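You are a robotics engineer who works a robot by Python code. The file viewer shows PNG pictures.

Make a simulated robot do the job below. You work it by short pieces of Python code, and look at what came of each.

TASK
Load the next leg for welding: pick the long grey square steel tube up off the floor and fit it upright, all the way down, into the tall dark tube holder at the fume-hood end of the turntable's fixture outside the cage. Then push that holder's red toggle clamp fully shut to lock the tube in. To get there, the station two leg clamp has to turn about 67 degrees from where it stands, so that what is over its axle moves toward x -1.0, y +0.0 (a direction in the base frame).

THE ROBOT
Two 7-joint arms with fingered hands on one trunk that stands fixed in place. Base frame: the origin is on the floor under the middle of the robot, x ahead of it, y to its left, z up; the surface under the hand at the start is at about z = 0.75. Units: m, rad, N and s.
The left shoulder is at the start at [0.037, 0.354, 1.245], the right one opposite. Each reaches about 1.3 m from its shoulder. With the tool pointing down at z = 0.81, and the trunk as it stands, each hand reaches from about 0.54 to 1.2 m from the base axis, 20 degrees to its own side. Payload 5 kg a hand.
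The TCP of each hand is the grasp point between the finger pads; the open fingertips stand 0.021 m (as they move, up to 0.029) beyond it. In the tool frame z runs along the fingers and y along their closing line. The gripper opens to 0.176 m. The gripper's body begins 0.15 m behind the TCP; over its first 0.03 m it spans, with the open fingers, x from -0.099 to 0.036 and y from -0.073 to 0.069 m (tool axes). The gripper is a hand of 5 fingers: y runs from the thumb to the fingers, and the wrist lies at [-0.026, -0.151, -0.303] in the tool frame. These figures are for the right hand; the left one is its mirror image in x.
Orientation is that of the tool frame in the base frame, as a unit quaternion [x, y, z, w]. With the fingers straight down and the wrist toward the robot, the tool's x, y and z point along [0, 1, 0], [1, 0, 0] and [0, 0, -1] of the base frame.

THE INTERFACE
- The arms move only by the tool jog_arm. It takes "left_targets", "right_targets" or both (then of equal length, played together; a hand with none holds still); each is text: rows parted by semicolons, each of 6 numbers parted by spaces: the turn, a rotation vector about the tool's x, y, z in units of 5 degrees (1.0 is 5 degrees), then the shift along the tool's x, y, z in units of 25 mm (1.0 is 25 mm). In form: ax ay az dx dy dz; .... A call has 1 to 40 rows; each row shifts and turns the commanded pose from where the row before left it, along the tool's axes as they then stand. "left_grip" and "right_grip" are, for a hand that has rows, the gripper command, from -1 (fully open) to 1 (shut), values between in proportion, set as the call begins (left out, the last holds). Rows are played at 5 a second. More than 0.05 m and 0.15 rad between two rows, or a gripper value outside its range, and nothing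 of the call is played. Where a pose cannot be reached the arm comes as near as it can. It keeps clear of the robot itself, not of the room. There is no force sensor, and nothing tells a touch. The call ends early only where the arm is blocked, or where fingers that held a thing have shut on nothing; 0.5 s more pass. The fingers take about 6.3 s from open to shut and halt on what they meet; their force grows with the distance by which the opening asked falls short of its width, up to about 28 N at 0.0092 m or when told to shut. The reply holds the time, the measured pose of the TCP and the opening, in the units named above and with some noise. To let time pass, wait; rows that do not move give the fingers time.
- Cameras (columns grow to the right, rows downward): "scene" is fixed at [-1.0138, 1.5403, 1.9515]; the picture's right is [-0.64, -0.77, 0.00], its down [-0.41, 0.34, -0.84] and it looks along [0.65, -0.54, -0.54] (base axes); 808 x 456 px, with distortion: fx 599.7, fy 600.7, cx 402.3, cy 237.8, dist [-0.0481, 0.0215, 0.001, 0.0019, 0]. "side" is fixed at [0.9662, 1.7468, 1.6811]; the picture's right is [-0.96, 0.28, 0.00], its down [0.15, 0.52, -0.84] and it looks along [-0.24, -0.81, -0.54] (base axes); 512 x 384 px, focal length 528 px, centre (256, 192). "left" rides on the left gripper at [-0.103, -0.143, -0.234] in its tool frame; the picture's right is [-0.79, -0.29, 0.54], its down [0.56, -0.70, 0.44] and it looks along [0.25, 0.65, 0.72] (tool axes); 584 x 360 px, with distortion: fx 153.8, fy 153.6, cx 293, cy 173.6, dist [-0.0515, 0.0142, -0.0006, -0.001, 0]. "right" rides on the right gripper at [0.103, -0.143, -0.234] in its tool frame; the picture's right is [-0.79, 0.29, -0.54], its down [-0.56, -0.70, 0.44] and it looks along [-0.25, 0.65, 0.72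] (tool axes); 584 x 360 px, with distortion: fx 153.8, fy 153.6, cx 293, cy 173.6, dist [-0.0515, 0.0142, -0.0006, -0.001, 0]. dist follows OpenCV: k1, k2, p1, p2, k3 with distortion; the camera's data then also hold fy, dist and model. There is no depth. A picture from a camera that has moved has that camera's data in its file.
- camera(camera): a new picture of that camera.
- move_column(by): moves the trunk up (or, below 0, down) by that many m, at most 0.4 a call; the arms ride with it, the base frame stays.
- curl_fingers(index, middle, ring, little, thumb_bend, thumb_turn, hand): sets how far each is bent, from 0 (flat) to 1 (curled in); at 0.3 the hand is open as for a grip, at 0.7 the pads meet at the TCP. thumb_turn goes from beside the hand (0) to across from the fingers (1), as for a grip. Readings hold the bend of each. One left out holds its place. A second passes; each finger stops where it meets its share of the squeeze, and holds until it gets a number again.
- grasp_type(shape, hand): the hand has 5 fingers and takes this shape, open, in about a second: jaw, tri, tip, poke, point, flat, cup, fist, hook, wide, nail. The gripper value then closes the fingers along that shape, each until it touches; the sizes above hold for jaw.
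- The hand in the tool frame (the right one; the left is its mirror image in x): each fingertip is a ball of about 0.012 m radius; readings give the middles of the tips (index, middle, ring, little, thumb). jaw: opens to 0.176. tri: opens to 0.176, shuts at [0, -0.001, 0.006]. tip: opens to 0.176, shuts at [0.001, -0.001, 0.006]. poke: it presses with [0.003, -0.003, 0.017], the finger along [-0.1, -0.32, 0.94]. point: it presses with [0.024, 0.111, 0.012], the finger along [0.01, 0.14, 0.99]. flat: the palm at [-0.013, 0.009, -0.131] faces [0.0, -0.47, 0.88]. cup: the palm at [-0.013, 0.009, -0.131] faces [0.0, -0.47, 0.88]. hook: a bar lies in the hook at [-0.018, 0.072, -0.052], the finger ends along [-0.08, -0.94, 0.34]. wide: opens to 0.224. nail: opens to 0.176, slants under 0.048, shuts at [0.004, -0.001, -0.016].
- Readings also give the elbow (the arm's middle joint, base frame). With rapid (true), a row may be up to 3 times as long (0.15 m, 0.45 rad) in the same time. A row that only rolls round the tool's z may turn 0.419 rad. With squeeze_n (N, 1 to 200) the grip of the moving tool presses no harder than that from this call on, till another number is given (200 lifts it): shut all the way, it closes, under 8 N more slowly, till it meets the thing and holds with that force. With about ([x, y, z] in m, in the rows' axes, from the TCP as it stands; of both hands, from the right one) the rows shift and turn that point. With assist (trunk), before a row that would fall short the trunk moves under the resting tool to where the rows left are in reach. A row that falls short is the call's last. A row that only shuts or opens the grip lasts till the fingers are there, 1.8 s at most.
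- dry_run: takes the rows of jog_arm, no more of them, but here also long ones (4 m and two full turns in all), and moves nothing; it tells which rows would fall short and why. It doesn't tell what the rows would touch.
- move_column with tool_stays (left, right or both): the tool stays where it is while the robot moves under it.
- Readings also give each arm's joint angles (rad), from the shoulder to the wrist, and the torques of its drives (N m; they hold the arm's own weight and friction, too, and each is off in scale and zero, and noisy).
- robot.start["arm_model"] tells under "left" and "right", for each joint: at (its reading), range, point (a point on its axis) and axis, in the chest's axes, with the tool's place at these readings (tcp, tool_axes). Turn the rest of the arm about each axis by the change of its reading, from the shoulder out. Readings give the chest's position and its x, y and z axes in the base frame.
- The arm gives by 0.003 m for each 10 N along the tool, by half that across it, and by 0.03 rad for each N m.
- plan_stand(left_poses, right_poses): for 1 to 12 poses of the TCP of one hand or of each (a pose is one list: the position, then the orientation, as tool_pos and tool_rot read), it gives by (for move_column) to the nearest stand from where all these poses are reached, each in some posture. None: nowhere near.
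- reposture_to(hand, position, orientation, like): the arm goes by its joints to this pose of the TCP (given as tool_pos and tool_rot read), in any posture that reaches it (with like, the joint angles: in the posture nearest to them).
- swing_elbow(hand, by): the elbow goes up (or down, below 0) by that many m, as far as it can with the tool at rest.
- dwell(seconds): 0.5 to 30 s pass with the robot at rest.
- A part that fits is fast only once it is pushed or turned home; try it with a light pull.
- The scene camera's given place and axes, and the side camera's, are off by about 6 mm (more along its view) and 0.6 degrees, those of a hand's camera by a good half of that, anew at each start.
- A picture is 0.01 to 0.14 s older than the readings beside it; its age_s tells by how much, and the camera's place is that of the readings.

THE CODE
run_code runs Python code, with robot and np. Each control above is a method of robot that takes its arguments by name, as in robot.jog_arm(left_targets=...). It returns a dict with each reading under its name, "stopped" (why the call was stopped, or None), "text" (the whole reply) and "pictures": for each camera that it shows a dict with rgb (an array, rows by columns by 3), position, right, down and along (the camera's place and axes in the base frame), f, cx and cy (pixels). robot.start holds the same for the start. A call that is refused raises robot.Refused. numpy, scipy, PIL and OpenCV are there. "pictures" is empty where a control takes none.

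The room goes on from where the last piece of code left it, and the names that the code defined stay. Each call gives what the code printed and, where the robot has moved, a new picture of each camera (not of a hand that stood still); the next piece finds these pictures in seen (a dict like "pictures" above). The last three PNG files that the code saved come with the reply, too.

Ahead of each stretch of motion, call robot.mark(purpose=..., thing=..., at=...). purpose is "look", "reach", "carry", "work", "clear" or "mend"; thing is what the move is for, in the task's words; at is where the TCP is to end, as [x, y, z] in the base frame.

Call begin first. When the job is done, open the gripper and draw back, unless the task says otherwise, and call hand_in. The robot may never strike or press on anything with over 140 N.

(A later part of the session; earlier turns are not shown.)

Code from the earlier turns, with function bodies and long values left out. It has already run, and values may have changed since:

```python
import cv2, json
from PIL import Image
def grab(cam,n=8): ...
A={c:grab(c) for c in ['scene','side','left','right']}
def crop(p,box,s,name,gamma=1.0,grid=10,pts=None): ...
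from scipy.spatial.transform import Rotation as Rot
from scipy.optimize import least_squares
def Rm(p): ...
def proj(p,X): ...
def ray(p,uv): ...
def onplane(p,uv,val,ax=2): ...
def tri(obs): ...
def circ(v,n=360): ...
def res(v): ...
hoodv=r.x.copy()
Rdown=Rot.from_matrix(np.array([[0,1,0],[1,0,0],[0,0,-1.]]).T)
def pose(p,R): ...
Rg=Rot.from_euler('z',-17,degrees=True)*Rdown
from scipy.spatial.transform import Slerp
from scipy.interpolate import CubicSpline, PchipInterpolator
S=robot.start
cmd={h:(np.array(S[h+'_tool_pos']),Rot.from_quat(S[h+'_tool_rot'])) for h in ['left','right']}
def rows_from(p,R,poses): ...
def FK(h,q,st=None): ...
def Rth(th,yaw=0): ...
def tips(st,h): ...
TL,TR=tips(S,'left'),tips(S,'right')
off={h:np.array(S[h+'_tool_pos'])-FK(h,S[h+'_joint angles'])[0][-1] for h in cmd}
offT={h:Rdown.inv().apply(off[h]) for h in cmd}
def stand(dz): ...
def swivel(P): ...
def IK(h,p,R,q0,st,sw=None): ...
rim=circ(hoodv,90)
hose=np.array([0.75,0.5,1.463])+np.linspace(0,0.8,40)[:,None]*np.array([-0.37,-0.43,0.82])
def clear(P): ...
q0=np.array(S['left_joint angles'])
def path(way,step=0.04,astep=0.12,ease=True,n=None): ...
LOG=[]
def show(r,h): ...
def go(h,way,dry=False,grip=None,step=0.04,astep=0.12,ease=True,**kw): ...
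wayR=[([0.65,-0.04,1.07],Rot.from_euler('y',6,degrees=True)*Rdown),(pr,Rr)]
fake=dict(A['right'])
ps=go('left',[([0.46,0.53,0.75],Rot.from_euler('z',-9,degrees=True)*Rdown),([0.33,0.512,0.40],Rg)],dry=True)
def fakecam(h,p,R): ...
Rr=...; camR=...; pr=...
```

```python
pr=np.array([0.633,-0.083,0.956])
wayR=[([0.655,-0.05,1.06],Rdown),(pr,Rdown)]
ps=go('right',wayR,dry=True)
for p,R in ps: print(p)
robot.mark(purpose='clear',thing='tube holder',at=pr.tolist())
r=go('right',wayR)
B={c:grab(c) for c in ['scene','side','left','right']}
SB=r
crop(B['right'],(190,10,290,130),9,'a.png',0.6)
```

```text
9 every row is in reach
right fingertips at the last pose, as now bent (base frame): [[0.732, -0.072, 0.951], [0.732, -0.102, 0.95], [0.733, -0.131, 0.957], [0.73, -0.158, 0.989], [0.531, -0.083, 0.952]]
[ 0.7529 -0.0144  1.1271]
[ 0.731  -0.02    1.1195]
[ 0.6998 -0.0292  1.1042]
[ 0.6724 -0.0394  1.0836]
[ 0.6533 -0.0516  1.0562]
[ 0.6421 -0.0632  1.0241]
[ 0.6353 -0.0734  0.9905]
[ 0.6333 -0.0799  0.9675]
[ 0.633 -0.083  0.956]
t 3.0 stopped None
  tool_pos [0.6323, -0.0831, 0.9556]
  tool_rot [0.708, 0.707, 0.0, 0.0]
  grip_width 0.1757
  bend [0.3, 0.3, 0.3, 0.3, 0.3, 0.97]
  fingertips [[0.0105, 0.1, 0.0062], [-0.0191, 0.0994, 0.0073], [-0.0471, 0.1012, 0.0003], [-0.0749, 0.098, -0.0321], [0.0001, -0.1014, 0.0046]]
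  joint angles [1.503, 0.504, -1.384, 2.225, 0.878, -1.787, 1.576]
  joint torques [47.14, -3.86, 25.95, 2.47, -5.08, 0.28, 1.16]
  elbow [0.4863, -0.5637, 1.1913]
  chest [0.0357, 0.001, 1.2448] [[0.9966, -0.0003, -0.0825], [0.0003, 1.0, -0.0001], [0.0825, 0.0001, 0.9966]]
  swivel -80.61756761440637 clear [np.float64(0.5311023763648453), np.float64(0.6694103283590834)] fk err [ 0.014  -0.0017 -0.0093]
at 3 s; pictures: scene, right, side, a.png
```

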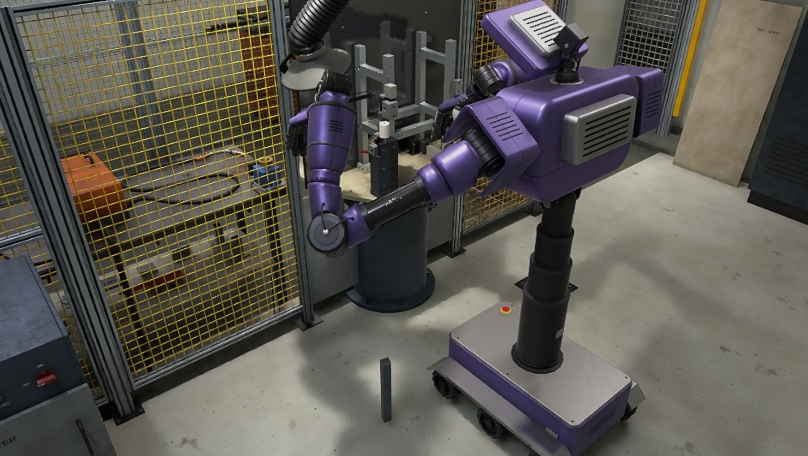

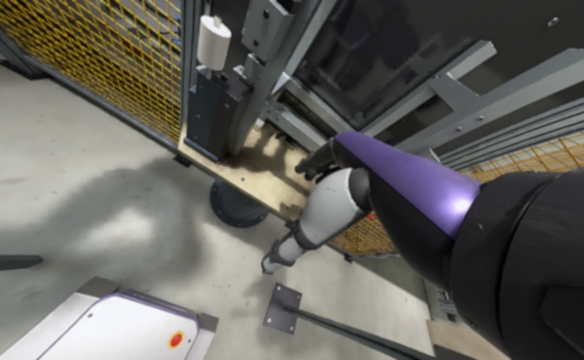

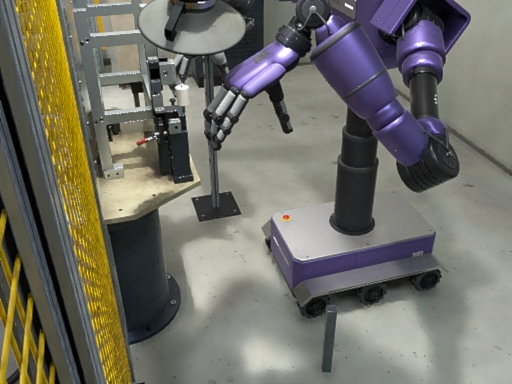

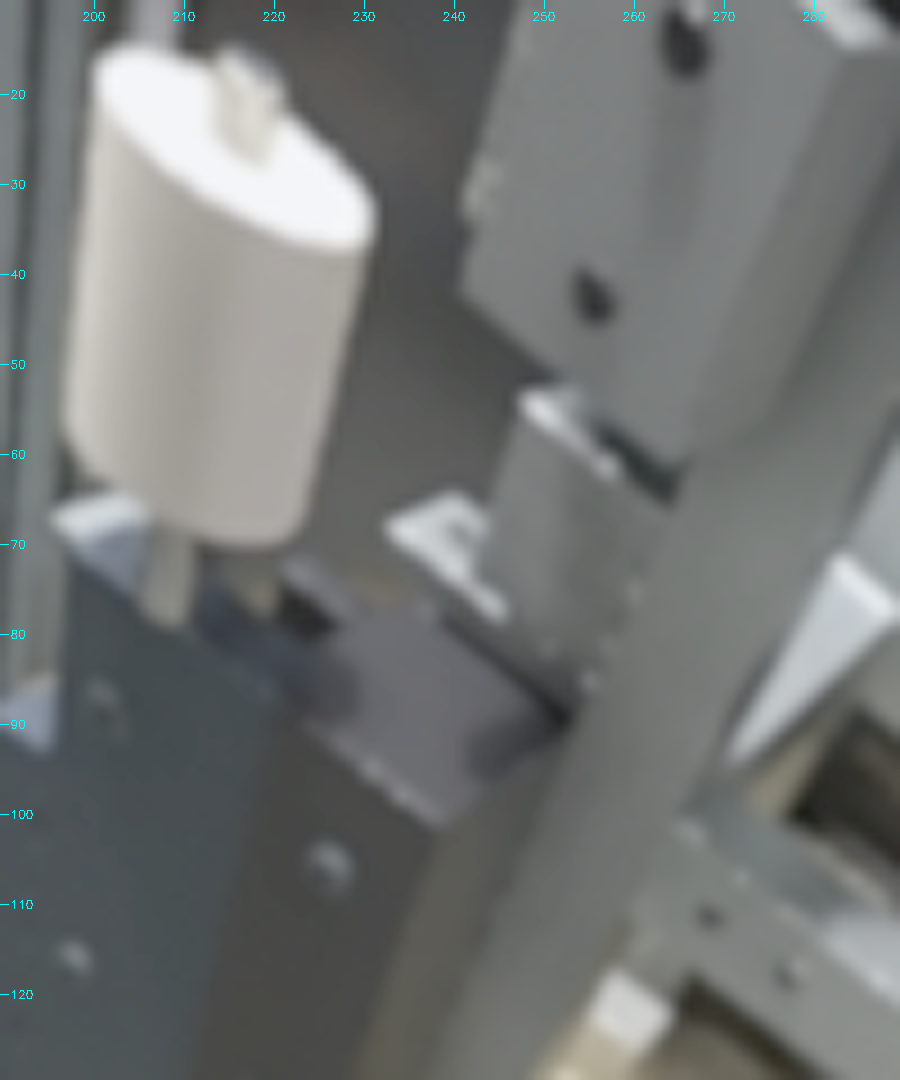

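```python
V={'scene':('scene',A['scene']),'side':('side',A['side']),'left':('left',A['left']),'right':('right',A['right']),'rightB':('right',B['right'])}
FE={
'pin_top':{'scene':(384.2,121.0),'side':(181.2,84.0),'left':(429.3,43.0),'right':(189.3,167),'rightB':(217,17.5)},
'roller_top':{'scene':(384,123),'side':(181.6,86.6),'left':(429,49.3),'right':(188.6,169.8),'rightB':(215.7,25.5)},
'table_corner':{'side':(200,180),'left':(417.3,159.3),'right':(167.8,216.7)},
'holder_top_nr':{'scene':(397.3,138.7),'left':(455.8,66.8),'right':(214.3,203.5),'rightB':(238.5,102)},
'base_corner':{'side':(193,180),'left':(411.3,154),'right':(173,208.8)},
'grey_hole':{'scene':(371.6,149.8),'side':(175.6,126.8),'left':(398.3,103)},
'wall_top_corner':{'scene':(380.7,144.5),'side':(183.5,115.2),'left':(417,94),'rightB':(197.5,70.5)},
'step_corner':{'scene':(378.3,157.4),'side':(186.5,131.5),'left':(411,114)},
'tube_top':{'scene':(385,360.8),'side':(331.3,308),'left':(414.8,309.3)},
'gb_up':{'scene':(393.3,106.2),'right':(226,169.8),'rightB':(265.6,14.5)},
'gb_lo':{'scene':(393.5,115.3),'right':(221.6,179),'rightB':(255.3,42.5),'left':(458,13)},
'bolt1':{'scene':(393.8,146.3),'right':(204.7,202.6),'rightB':(226.2,105.3),'left':(445.2,84.2)},
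'bolt2':{'scene':(393.9,165),'right':(201.8,211.7),'left':(439.3,109.6)},
'bolt3':{'scene':(394.3,182.4),'left':(435.8,128.6)},
'bb1':{'scene':(383.3,149.8),'left':(421.2,100.2),'rightB':(201.3,88)},
'bb2':{'scene':(383.5,168),'left':(420.2,122.3),'right':(183,201.3),'rightB':(197.8,115.7)},
'bb3':{'scene':(383.7,185.2),'left':(418.8,139.2),'right':(182.7,208.5)},
'bar1':{'scene':(397.7,135.7),'left':(450.7,52.3),'right':(243.8,196.4),'rightB':(268.3,111.2)},
'bar2':{'scene':(402,134.8),'left':(461.8,44.3),'right':(251.7,201),'rightB':(277,117.6)},
'th1':{'side':(120.3,209.3),'left':(347,133.5),'right':(196,146.4)},
'th2':{'side':(153.5,194.5),'left':(372.8,140)},
'th3':{'left':(468.5,117),'right':(227,236.5)},
'smallplate':{'side':(159,108.3),'left':(408.6,67),'rightB':(240.8,68.8)},
}
def redc(p,box):
    x0,y0,x1,y1=box; im=p['rgb'][y0:y1,x0:x1].astype(float); w=np.clip(im[...,0]-im[...,1]-50,0,None)
    yy,xx=np.mgrid[y0:y1,x0:x1]; return ((w*xx).sum()/w.sum(),(w*yy).sum()/w.sum())
FE['estop']={'scene':redc(A['scene'],(495,300,515,320)),'side':redc(A['side'],(276,207,296,227)),'rightB':redc(B['right'],(160,325,192,355))}
print(FE['estop'])
# known points: fingertips
KN=[('side',TL[4],(286.6,128.6)),('side',TL[2],(216.2,145.2)),('side',TR[0],(135.8,56.7)),
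    ('scene',TR[0],(400.2,93.5)),('scene',TR[1],(405.5,92)),('scene',TR[4],(434.6,105.3)),('scene',TL[2],(295,152.4)),('scene',TL[1],(302.6,152.2)),
    ('left',TL[4],(316.0,263.5)),('right',TR[4],(268.8,263.3)),('right',TR[0],(299,168.7)),('right',TR[1],(308.6,175.8)),('left',TL[0],(286.3,168.3)),('left',TL[1],(276.6,175.5))]
def corr(p,d):
    q=dict(p); M=Rm(p); q['position']=p['position']+M@d[:3]; M2=M@Rot.from_rotvec(d[3:6]).as_matrix()
    q['right'],q['down'],q['along']=M2.T; return q
CAMS=['scene','side','left','right']
def BA(verbose=True):
    names=list(FE); X0=np.array([tri([(V[c][1],np.array(uv)) for c,uv in FE[k].items()])[0] for k in names])
    hv=[v for v in V if V[v][0] in('left','right')]
    def unpack(x):
        D={c:x[6*i:6*i+6] for i,c in enumerate(CAMS)}; E={v:x[24+6*i:30+6*i] for i,v in enumerate(hv)}
        return D,E,x[24+6*len(hv):].reshape(-1,3)
    def f(x):
        D,E,X=unpack(x); W={v:corr(p,D[c]+E.get(v,0)) for v,(c,p) in V.items()}; out=[]
        for v in V:
            idx=[i for i,k in enumerate(names) if v in FE[k]]
            if idx: out+=list(((proj(W[v],X[idx])-np.array([FE[names[i]][v] for i in idx]))/0.35).ravel())
        for v,P,uv in KN: out+=list((proj(W[v],P)[0]-uv)/0.7)
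        for c in CAMS:
            k=1 if c in('scene','side') else 0.55
            out+=list(D[c][:3]/(np.array([.004,.004,.007])*k))+list(D[c][3:]/(0.007*k))
        for v in hv: out+=list(E[v][:3]/0.0005)+list(E[v][3:]/0.001)
        return np.array(out)
    r=least_squares(f,np.r_[np.zeros(24+6*len(hv)),X0.ravel()],loss='soft_l1',x_scale=0.003)
    D,E,X=unpack(r.x); W={v:corr(p,D[c]+E.get(v,0)) for v,(c,p) in V.items()}
    if verbose:
        for c in D: print(c,D[c])
        for k,P in zip(names,X): print(k,P,{v:np.round(proj(W[v],P)[0]-uv,1).tolist() for v,uv in FE[k].items()})
        print([np.round(proj(W[v],P)[0]-uv,1).tolist() for v,P,uv in KN])
    return D,W,dict(zip(names,X))
D,W,XF=BA()
```

```text
{'scene': (np.float64(505.2505161734343), np.float64(308.5498967653131)), 'side': (np.float64(285.66153846153844), np.float64(216.66442307692307)), 'rightB': (np.float64(175.6768847169258), np.float64(339.92915811088295))}
scene [-0.0015  0.0011 -0.0016  0.0007 -0.0017 -0.0022]
side [ 0.001  -0.0002 -0.0017  0.0024  0.0015  0.0053]
left [ 0.0041 -0.0008 -0.0006 -0.0005  0.0002  0.008 ]
right [ 0.0006 -0.0021 -0.0027 -0.0019 -0.0051  0.0001]
pin_top [0.7477 0.1772 1.0838] {'scene': [-0.2, -0.5], 'side': [-0.2, -0.1], 'left': [0.3, 0.3], 'right': [-0.3, -0.2], 'rightB': [0.2, 0.1]}
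roller_top [0.7472 0.1774 1.0738] {'scene': [0.1, -0.1], 'side': [-0.1, 0.3], 'left': [0.1, -0.2], 'right': [-0.1, -0.2], 'rightB': [-0.1, 0.1]}
table_corner [0.7159 0.2129 0.7483] {'side': [-0.1, 0.1], 'left': [-0.1, -0.2], 'right': [-0.1, 0.2]}
holder_top_nr [0.7468 0.1101 0.9868] {'scene': [0.2, 0.6], 'left': [0.1, 0.0], 'right': [0.1, -0.1], 'rightB': [-0.0, -0.2]}
base_corner [0.7403 0.2147 0.7541] {'side': [-0.2, -0.1], 'left': [-0.2, -0.1], 'right': [-0.1, 0.9]}
grey_hole [0.7819 0.2174 0.9594] {'scene': [-0.2, -0.2], 'side': [-0.0, 0.1], 'left': [0.1, 0.0]}
wall_top_corner [0.7477 0.1972 0.9873] {'scene': [-0.3, 0.1], 'side': [1.0, -0.3], 'left': [-0.1, -0.0], 'rightB': [0.1, 0.1]}
step_corner [0.7477 0.2109 0.9354] {'scene': [-0.3, 0.0], 'side': [0.0, -0.0], 'left': [0.1, -0.0]}
tube_top [0.328  0.517  0.3245] {'scene': [-0.1, -0.0], 'side': [-0.1, 0.0], 'left': [0.1, 0.1]}
gb_up [0.7587 0.121  1.1251] {'scene': [0.1, 0.2], 'right': [0.1, -0.0], 'rightB': [0.0, -0.0]}
gb_lo [0.7583 0.1212 1.0885] {'scene': [-0.0, -0.0], 'right': [-0.1, -0.1], 'rightB': [0.2, -0.0], 'left': [0.1, 0.1]}
bolt1 [0.7453 0.1302 0.9615] {'scene': [0.1, 0.1], 'right': [0.1, 0.2], 'rightB': [-0.3, 0.1], 'left': [-0.3, -0.5]}
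bolt2 [0.7461 0.1296 0.8785] {'scene': [0.1, -0.1], 'right': [0.1, -0.2], 'left': [0.1, 0.2]}
bolt3 [0.7478 0.127  0.7959] {'scene': [0.1, -0.0], 'left': [-0.0, 0.0]}
bb1 [0.7467 0.1854 0.9594] {'scene': [-0.3, 0.5], 'left': [0.2, 0.0], 'rightB': [0.1, -0.2]}
bb2 [0.7457 0.1851 0.8818] {'scene': [0.0, -0.1], 'left': [-0.0, -0.2], 'right': [-0.0, -0.3], 'rightB': [-0.2, 0.4]}
bb3 [0.7458 0.1855 0.8029] {'scene': [0.0, -0.1], 'left': [-0.2, -0.0], 'right': [0.0, 0.2]}
bar1 [0.8071 0.0601 0.9699] {'scene': [-0.0, -0.1], 'left': [0.0, 0.1], 'right': [-0.1, -0.0], 'rightB': [0.1, -0.0]}
bar2 [0.8074 0.0356 0.9698] {'scene': [0.1, -0.6], 'left': [-0.1, -0.1], 'right': [-0.1, -0.0], 'rightB': [-0.0, 0.2]}
th1 [0.9902 0.3174 0.7501] {'side': [-0.0, -0.1], 'left': [0.1, 0.5], 'right': [0.1, -0.2]}
th2 [0.8798 0.2632 0.7512] {'side': [-0.0, -0.0], 'left': [0.0, 0.1]}
th3 [0.7449 0.0182 0.7488] {'left': [-0.0, -0.0], 'right': [-0.0, 0.0]}
smallplate [0.8219 0.155  1.002 ] {'side': [-0.1, -0.0], 'left': [0.0, -0.0], 'rightB': [-0.1, 0.0]}
estop [ 0.2781 -0.1143  0.2858] {'scene': [0.1, -0.0], 'side': [0.2, -0.0], 'rightB': [0.0, -0.1]}
[[0.3, -0.0], [0.8, 0.2], [0.1, 0.5], [0.1, -0.1], [0.4, 0.2], [-0.0, 0.1], [0.2, 0.5], [-0.1, 0.1], [-0.5, -0.5], [0.8, 0.1], [0.4, -0.3], [0.2, 0.1], [0.1, 0.1], [-0.4, 0.1]]
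at 3 s; pictures: none, as the robot has not moved
```

```python
def ortho(p,ax,val,r1,r2,res=0.00033,gamma=0.55,tick=0.01):
    # ax: fixed axis; r1 horizontal range (first other axis), r2 vertical range (second), up is +
    o=[i for i in range(3) if i!=ax]
    a=np.arange(r1[0],r1[1],res); b=np.arange(r2[1],r2[0],-res)
    aa,bb=np.meshgrid(a,b); X=np.zeros(aa.shape+(3,)); X[...,ax]=val; X[...,o[0]]=aa; X[...,o[1]]=bb
    u=proj(p,X.reshape(-1,3)).reshape(aa.shape+(2,)).astype(np.float32)
    c=cv2.remap(p['rgb'],u[...,0],u[...,1],cv2.INTER_CUBIC); c=np.ascontiguousarray((255*(c/255.)**gamma).astype(np.uint8))
    for x in np.arange(np.ceil(r1[0]/tick)*tick,r1[1],tick):
        for y in np.arange(np.ceil(r2[0]/tick)*tick,r2[1],tick):
            cv2.circle(c,(int(round((x-r1[0])/res)),int(round((r2[1]-y)/res))),1,(0,255,255),-1)
    for x in np.arange(np.ceil(r1[0]/tick/2)*tick*2,r1[1],tick*2): cv2.putText(c,'%d'%round(x*1000),(int((x-r1[0])/res)-12,12),0,0.38,(255,255,0),1)
    for y in np.arange(np.ceil(r2[0]/tick/2)*tick*2,r2[1],tick*2): cv2.putText(c,'%d'%round(y*1000),(0,int((r2[1]-y)/res)+4),0,0.38,(255,255,0),1)
    return c
o=[ortho(W[v],2,0.987,(0.72,0.88),(0.09,0.24)) for v in ['side','scene','left','right','rightB']]
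o.append(ortho(W['left'],2,0.974,(0.72,0.88),(0.09,0.24)))
Image.fromarray(np.vstack([np.hstack(o[:3]),np.hstack(o[3:])])).save('a.png')
o=[ortho(W['side'],1,y,(0.72,0.93),(0.74,1.09),0.0004) for y in (0.211,0.175)]+[ortho(W['left'],1,0.211,(0.72,0.93),(0.74,1.09),0.0004)]
Image.fromarray(np.hstack(o)).save('b.png')
o=[ortho(W[v],0,0.747,(0.08,0.26),(0.74,1.09),0.0004) for v in ('scene','left','rightB')]
Image.fromarray(np.hstack(o)).save('c.png')
```

```text
at 3 s; pictures: a.png, b.png, c.png
```

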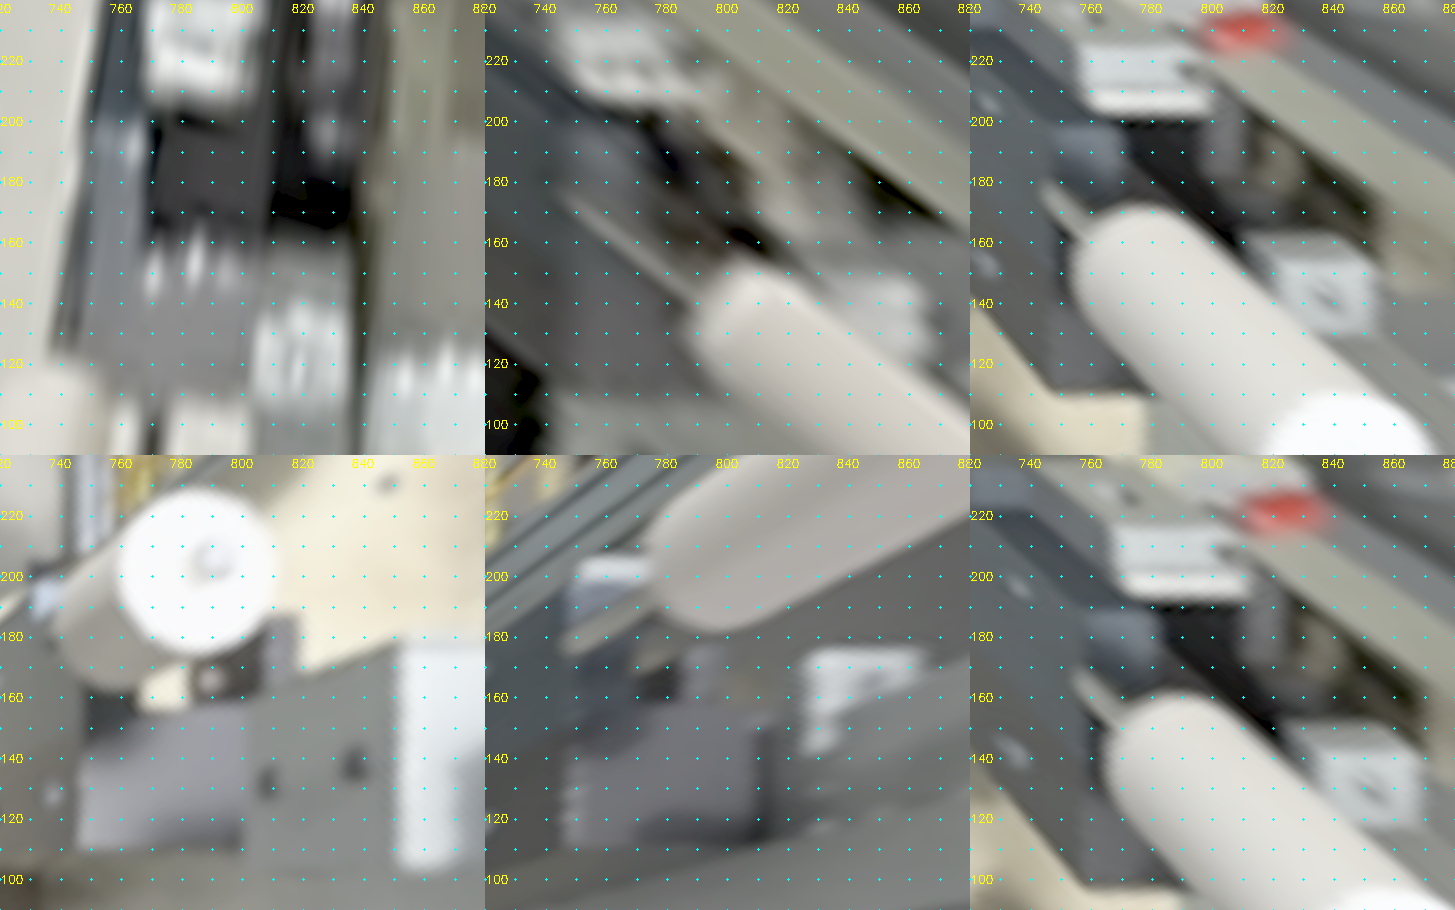

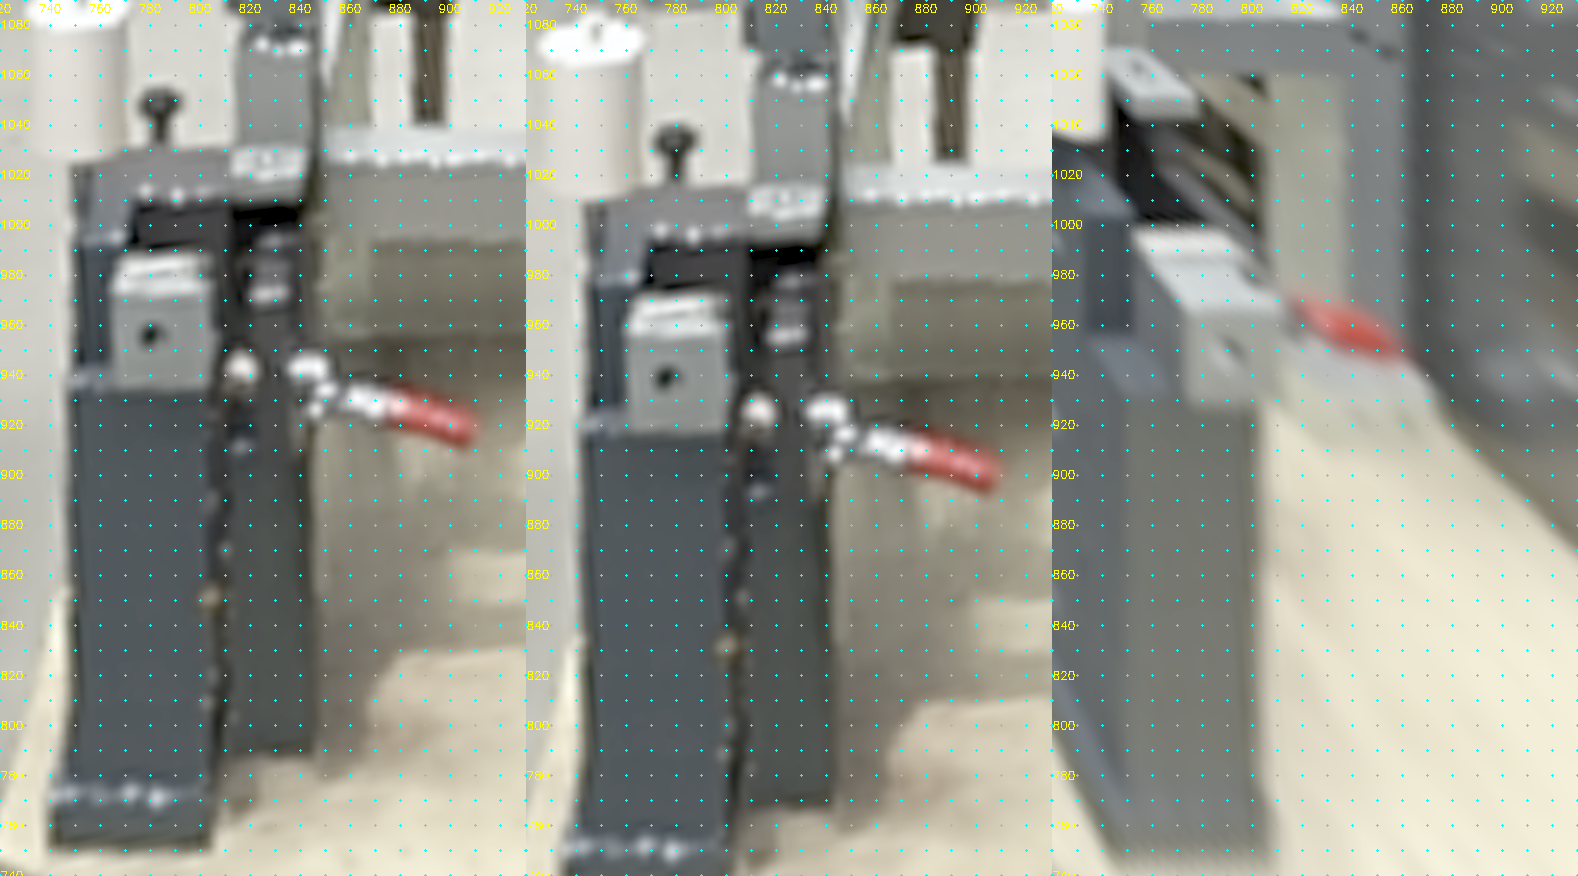

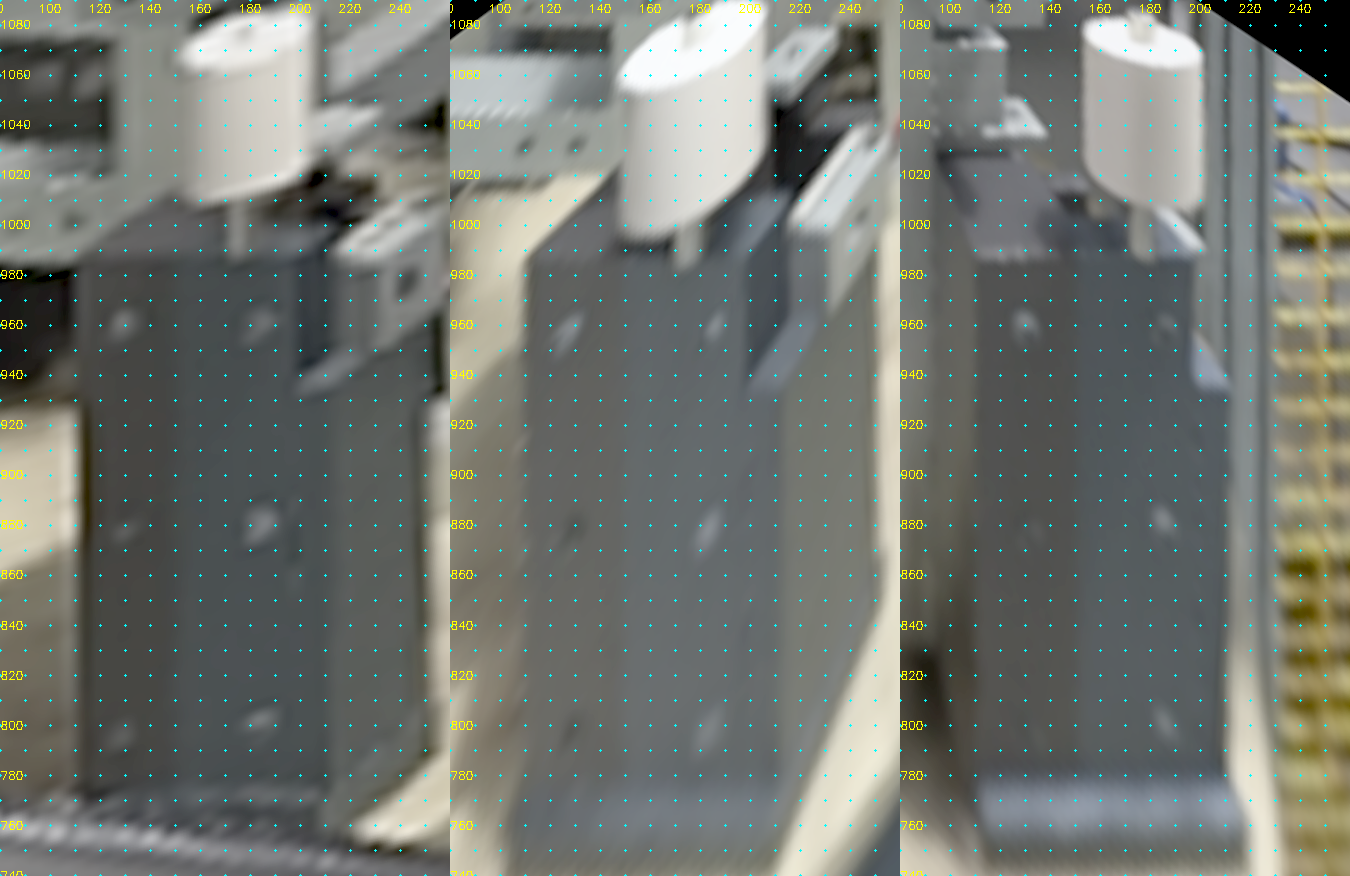

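```python
from scipy.ndimage import map_coordinates
from scipy.spatial import ConvexHull
def corners(v):
    # v: top centre xyz, rotvec(3), width, length
    w,L=v[6]/2,v[7]
    c=np.array([[sx*w,sy*w,-k*L] for k in(0,1) for sx,sy in[(1,1),(-1,1),(-1,-1),(1,-1)]])
    return Rot.from_rotvec(v[3:6]).apply(c)+v[:3]
def edgepts(p,v,rng=2.5,sign=1,minc=4):
    g=p['rgb'].astype(float).mean(2); C=corners(v); u=proj(p,C); H=ConvexHull(u).vertices; out=[]; cen=u.mean(0)
    for a,b in zip(H,np.roll(H,-1)):
        ln=np.linalg.norm(u[a]-u[b]); n=int(max(1,min(14,ln/2.5)))
        for t in (np.linspace(0.2,0.8,n) if ln<15 else np.linspace(0.07,0.93,n)) if n>1 else [0.5]:
            q,q2=proj(p,[C[a]+t*(C[b]-C[a]),C[a]+(t+.01)*(C[b]-C[a])]); d=(q2-q)/np.linalg.norm(q2-q); nn=np.array([d[1],-d[0]])
            if nn@(q-cen)<0: nn=-nn
            if not(3<q[0]<g.shape[1]-4 and 3<q[1]<g.shape[0]-4): continue
            s=np.arange(-rng,rng+.01,0.1); pts=q+s[:,None]*nn
            x0,y0=max(0,int(q[0])-12),max(0,int(q[1])-12); gg=g[y0:y0+25,x0:x0+25]
            pr=np.mean([map_coordinates(gg,[(pts+k*d)[:,1]-y0,(pts+k*d)[:,0]-x0],order=3,mode='nearest') for k in(-.7,0,.7)],0)
            gr=np.gradient(pr,0.1); gr=gr*sign if sign else abs(gr); i=gr.argmax()
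            if gr[i]>minc and 0<i<len(s)-1: out.append((a,b,t,pts[i],nn))
    return out
def fitbox(views,v,free,it=3,extra=None):
    v=np.array(v,float)
    for k in range(it):
        E=[(p,edgepts(p,v,2.5 if k==0 else 1.5)) for p in views]
        def f(x):
            vv=v.copy(); vv[free]=x; C=corners(vv); o=[]
            for p,es in E:
                if es:
                    u=proj(p,[C[a]+t*(C[b]-C[a]) for a,b,t,_,_ in es]); o+=[(q-e[3])@e[4] for q,e in zip(u,es)]
            return np.array(o+(extra(vv) if extra else []))
        r=least_squares(f,v[free],loss='soft_l1',f_scale=0.3,x_scale=0.01); v[free]=r.x
    print('fit',v,'yaw',np.degrees(v[5]).round(1),'n',len(r.fun),'med',np.median(abs(r.fun)).round(2))
    return v
W['leftB']=corr(B['left'],D['left'])
tv=fitbox([W['scene'],W['side'],W['left']],[0.328,0.517,0.3245,0,0,-0.297,0.032,0.3245],[0,1,2,5,6,7])
for v in ['scene','side','left']: fitbox([W[v]],tv,[0,1,5,6,7])
```

```text
fit [ 0.3271  0.5183  0.3232  0.      0.     -0.3146  0.0327  0.3202] yaw -18.0 n 97 med 0.13
fit [ 0.33    0.5159  0.3232  0.      0.     -0.3159  0.0326  0.3248] yaw -18.1 n 38 med 0.1
fit [ 0.3277  0.5203  0.3232  0.      0.     -0.2854  0.0315  0.3182] yaw -16.4 n 38 med 0.18
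fit [ 0.3283  0.5178  0.3232  0.      0.     -0.3045  0.034   0.3215] yaw -17.4 n 22 med 0.11
at 3 s; pictures: none, as the robot has not moved
```

```python
Rg=Rot.from_euler('z',-17.8,degrees=True)*Rdown
tube=np.array([0.3275,0.518,0.322])
pg=tube-Rg.apply([0.004,0,0])+[0,0,-0.006]
wayL=[([0.44,0.528,0.74],Rot.from_euler('z',-10,degrees=True)*Rdown),(pg+[0,0,0.065],Rg)]
robot.mark(purpose='reach',thing='long grey square steel tube',at=pg.tolist())
r=robot.grasp_type(shape='tri',hand='left'); show(r,'left')
r=go('left',wayL,grip=0.15,step=0.045)
SC=r
C={c:grab(c) for c in ['scene','side','left','right']}
T=tips(r,'left')
def ov(p,pts,m,s,gamma=0.65):
    u=proj(p,pts); c=u.mean(0); h,w=p['rgb'].shape[:2]
    x0=int(np.clip(c[0]-m,0,w-2*m)); y0=int(np.clip(c[1]-m,0,h-2*m))
    return crop(p,(x0,y0,x0+2*m,y0+2*m),s,'tmp.jpg',gamma,pts=u)
pts=np.vstack([T,corners(tv)])
Image.fromarray(np.hstack([ov(corr(C[c],D[c]),pts,60,6) for c in ['scene','side']])).save('a.png')
Image.fromarray(ov(corr(C['left'],D['left']),pts,60,8)).save('b.png')
```

```text
t 4.0 stopped None
  tool_pos [0.6272, 0.5438, 1.0725]
  tool_rot [0.707, 0.708, 0.001, -0.003]
  grip_width 0.174
  bend [0.31, 0.3, 0.94, 0.92, 0.31, 0.97]
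  fingertips [[-0.0148, 0.0995, 0.0065], [0.015, 0.1002, 0.0075], [0.0449, -0.0131, -0.0917], [0.0652, -0.0164, -0.0976], [0.0004, -0.1009, 0.0042]]
  joint angles [0.67, 0.988, 0.033, 2.225, 1.07, -1.892, 0.545]
  joint torques [26.44, 31.92, 22.85, 5.28, -2.06, 6.54, -0.05]
  elbow [0.2243, 0.7723, 1.0421]
  chest [0.0356, 0.001, 1.2448] [[0.9966, -0.0003, -0.0824], [0.0003, 1.0, 0.0], [0.0824, 0.0, 0.9966]]
  swivel 44.19905867145032 clear [np.float64(0.1847188447667358), np.float64(0.3105657850234742)] fk err [ 0.015  -0.0011 -0.008 ]
t 9.0 stopped None
  tool_pos [0.3231, 0.518, 0.3818]
  tool_rot [0.807, 0.591, 0.001, -0.002]
  grip_width 0.0752
  bend [0.53, 0.53, 0.95, 0.96, 0.53, 1.0]
  fingertips [[-0.0158, 0.0495, 0.007], [0.0155, 0.0492, 0.0066], [0.043, -0.0133, -0.0971], [0.0634, -0.015, -0.1075], [0.0001, -0.0509, 0.0055]]
  joint angles [-0.672, 0.459, 0.14, 1.897, 0.777, -0.565, -0.492]
  joint torques [-3.13, 20.17, 14.99, 25.29, 1.13, 6.33, -0.01]
  elbow [-0.2363, 0.5779, 0.8895]
  chest [0.0353, 0.001, 1.2453] [[0.9966, -0.0003, -0.0819], [0.0003, 1.0, -0.0001], [0.0819, 0.0, 0.9966]]
  swivel 72.67283748320146 clear [np.float64(0.7861986238284002), np.float64(0.9671531144491506)] fk err [ 0.0038  0.0003 -0.0045]
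at 9 s; pictures: scene, left, side, a.png, b.png
```

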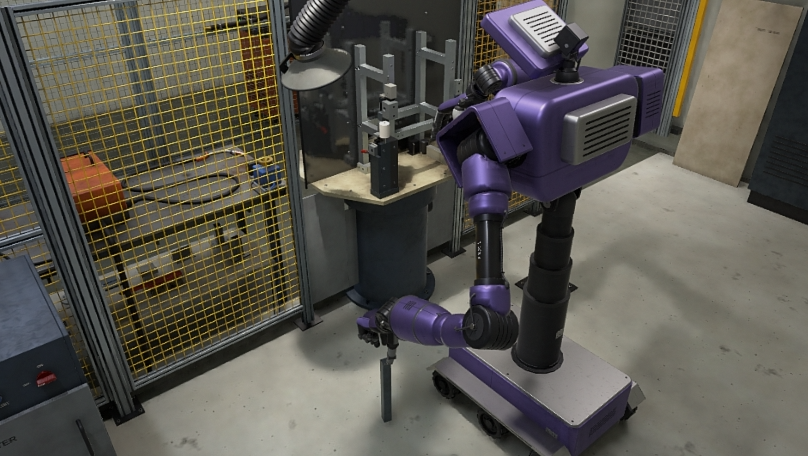

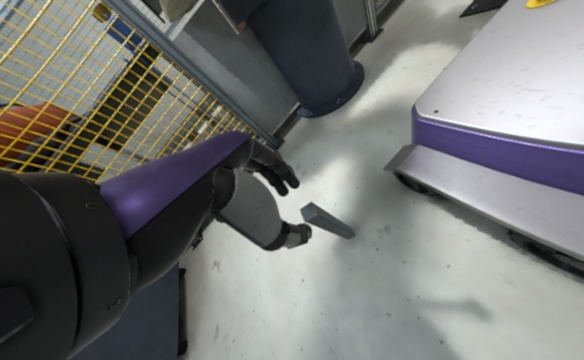

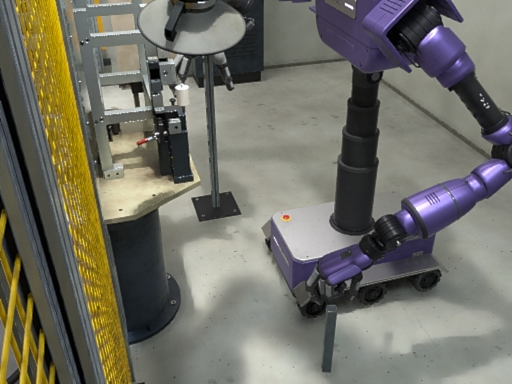

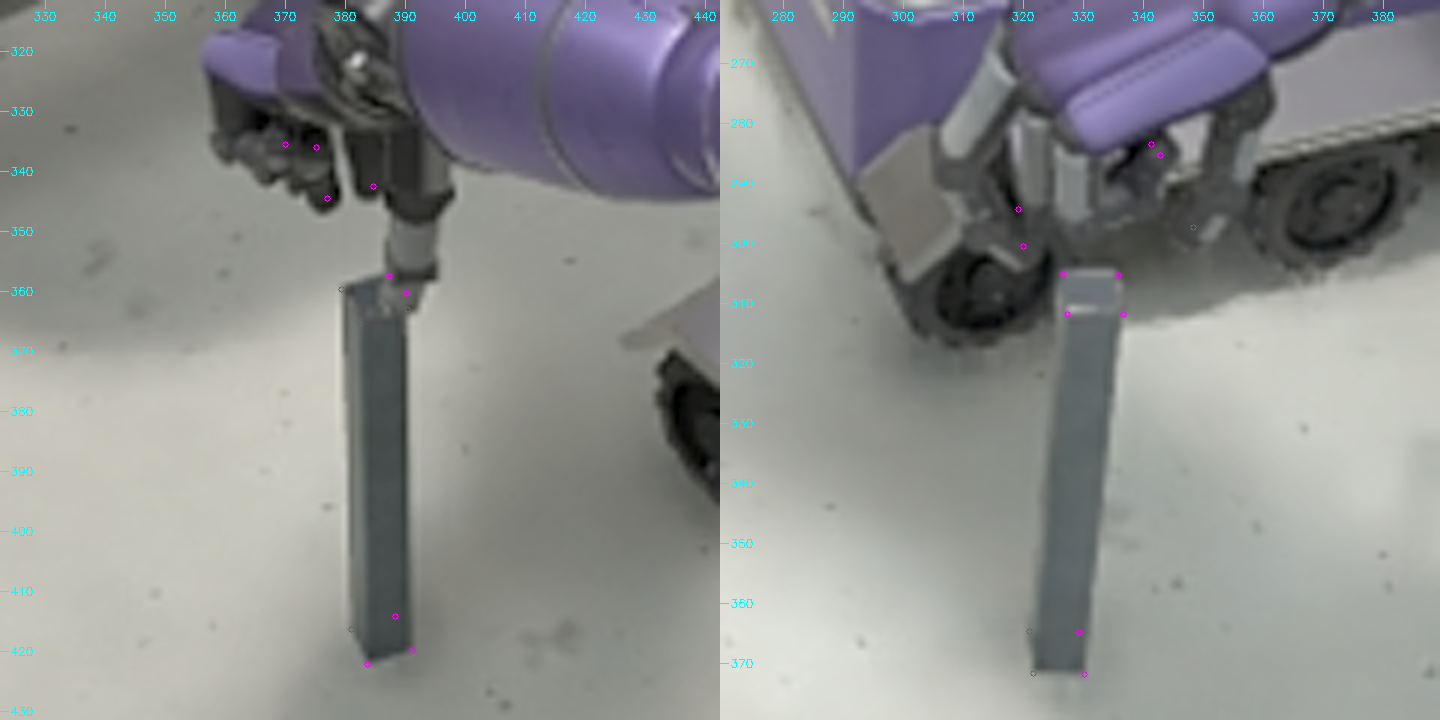

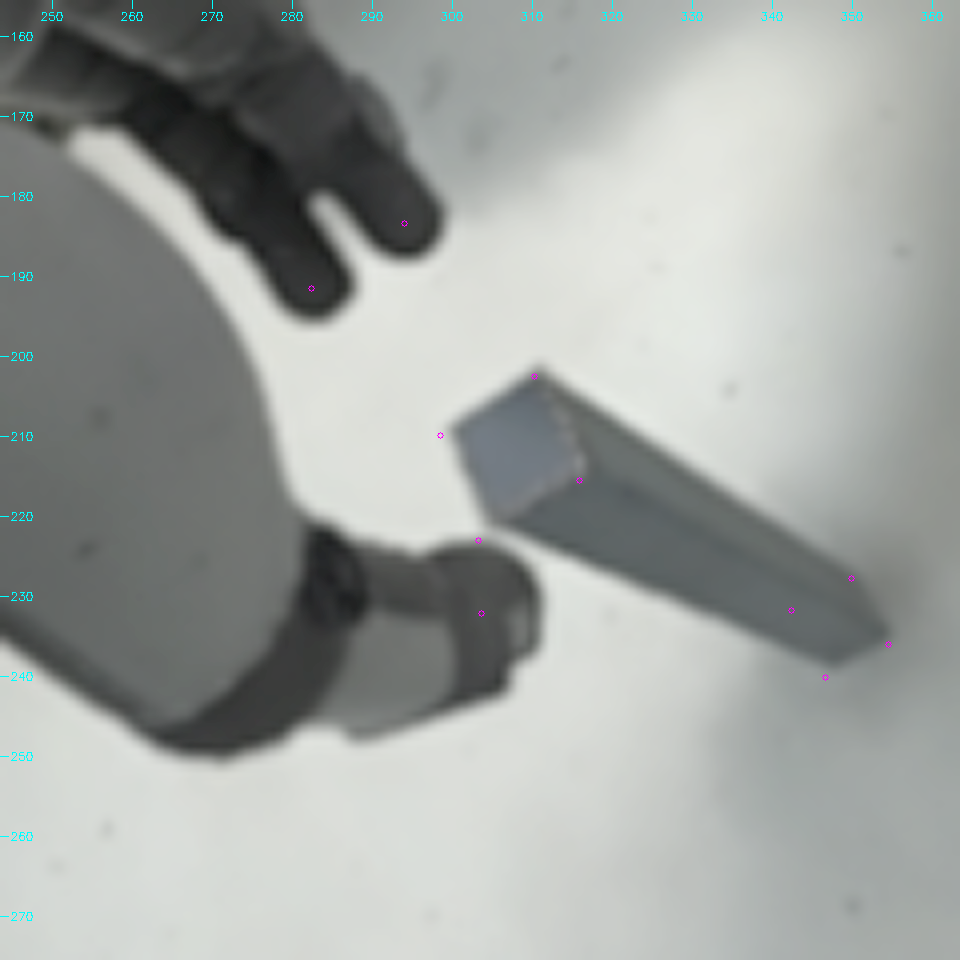

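```python
W['leftC']=corr(C['left'],D['left'])
t1=fitbox([W['leftC']],tv,[0,1,2,5,6,7],extra=lambda v:[(v[2]-v[7])/0.0005,(v[2]-0.322)/0.001])
t2=fitbox([W['leftC'],W['scene'],W['side'],W['left']],t1,[0,1,2,5,6,7])
for p in [A['left'],B['left'],C['left']]: print(p['position'])
Rn=Rot.from_quat(SC['left_tool_rot']); print(Rn.inv().apply(C['left']['position']-SC['left_tool_pos']),Rn.inv().apply(Rm(C['left']).T))
print((Rn*Rg.inv()).as_rotvec(degrees=True), cmd['left'][0])
Image.fromarray(np.hstack([ortho(W['leftC'],2,0.322,(0.29,0.37),(0.48,0.56),0.00015,0.8,0.005),ortho(W['leftC'],2,0.0,(0.29,0.37),(0.48,0.56),0.00015,0.8,0.005)])).save('a.png')
```

```text
fit [ 0.3286  0.5149  0.3222  0.      0.     -0.2813  0.0318  0.3222] yaw -16.1 n 46 med 0.11
fit [ 0.3281  0.516   0.3225  0.      0.     -0.3096  0.0324  0.3222] yaw -17.7 n 139 med 0.41
[0.4847 0.4417 1.3084]
[0.4851 0.4406 1.3071]
[0.1555 0.4619 0.6158]
[-0.1031 -0.1433 -0.2341] [[-0.791  -0.2862  0.5407]
 [ 0.5569 -0.7027  0.4428]
 [ 0.2533  0.6514  0.7153]]
[0.2526 0.0424 0.2338] [0.3263 0.5142 0.381 ]
at 9 s; pictures: a.png
```

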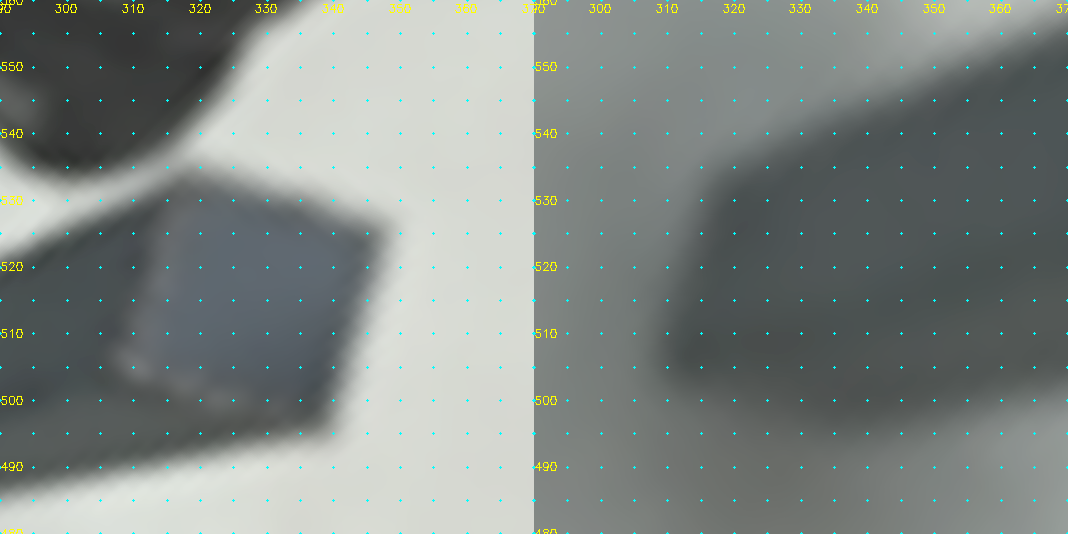

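```python
def rebase(h,r): cmd[h]=(np.array(r[h+'_tool_pos']),Rot.from_quat(r[h+'_tool_rot']))
rebase('left',SC)
Rg=Rot.from_euler('z',-17,degrees=True)*Rdown
pg=np.array([0.3284,0.5157,0.3115])
robot.mark(purpose='reach',thing='long grey square steel tube',at=pg.tolist())
r=go('left',[(pg,Rg)],grip=0.42,step=0.025)
print(np.array(r['left_tool_pos'])-pg)
if np.linalg.norm(np.array(r['left_tool_pos'])-pg)<0.002:
    r=robot.jog_arm(left_targets='0 0 0 0 0 0',left_grip=1.0); show(r,'left')
SD=r
Dp={c:grab(c) for c in ['scene','side','left']}
T=tips(r,'left')
pts=np.vstack([T,corners(t2)])
Image.fromarray(np.hstack([ov(corr(Dp[c],D[c]),pts,60,6) for c in ['scene','side']])).save('a.png')
Image.fromarray(ov(corr(Dp['left'],D['left']),pts,60,8)).save('b.png')
```

```text
t 10.6 stopped None
  tool_pos [0.3302, 0.5143, 0.3103]
  tool_rot [0.805, 0.593, -0.001, 0.001]
  grip_width 0.0508
  bend [0.58, 0.58, 0.95, 0.96, 0.58, 1.0]
  fingertips [[-0.015, 0.0369, 0.0066], [0.0155, 0.0388, 0.0079], [0.0429, -0.0122, -0.0971], [0.0649, -0.0144, -0.108], [0.0002, -0.0394, 0.0041]]
  joint angles [-0.579, 0.457, 0.051, 1.709, 0.843, -0.459, -0.579]
  joint torques [-2.48, 21.85, 13.31, 22.9, 1.16, 6.09, -0.2]
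  elbow [-0.2054, 0.5767, 0.8696]
  chest [0.0357, 0.0003, 1.2462] [[0.9967, -0.0003, -0.0817], [0.0003, 1.0, 0.0], [0.0817, 0.0, 0.9967]]
  swivel 72.80025612980097 clear [np.float64(0.8402283067431543), np.float64(1.0203224452558723)] fk err [ 0.0026 -0.0005 -0.006 ]
[ 0.0018 -0.0014 -0.0012]
at 11 s; pictures: scene, left, side, a.png, b.png
```

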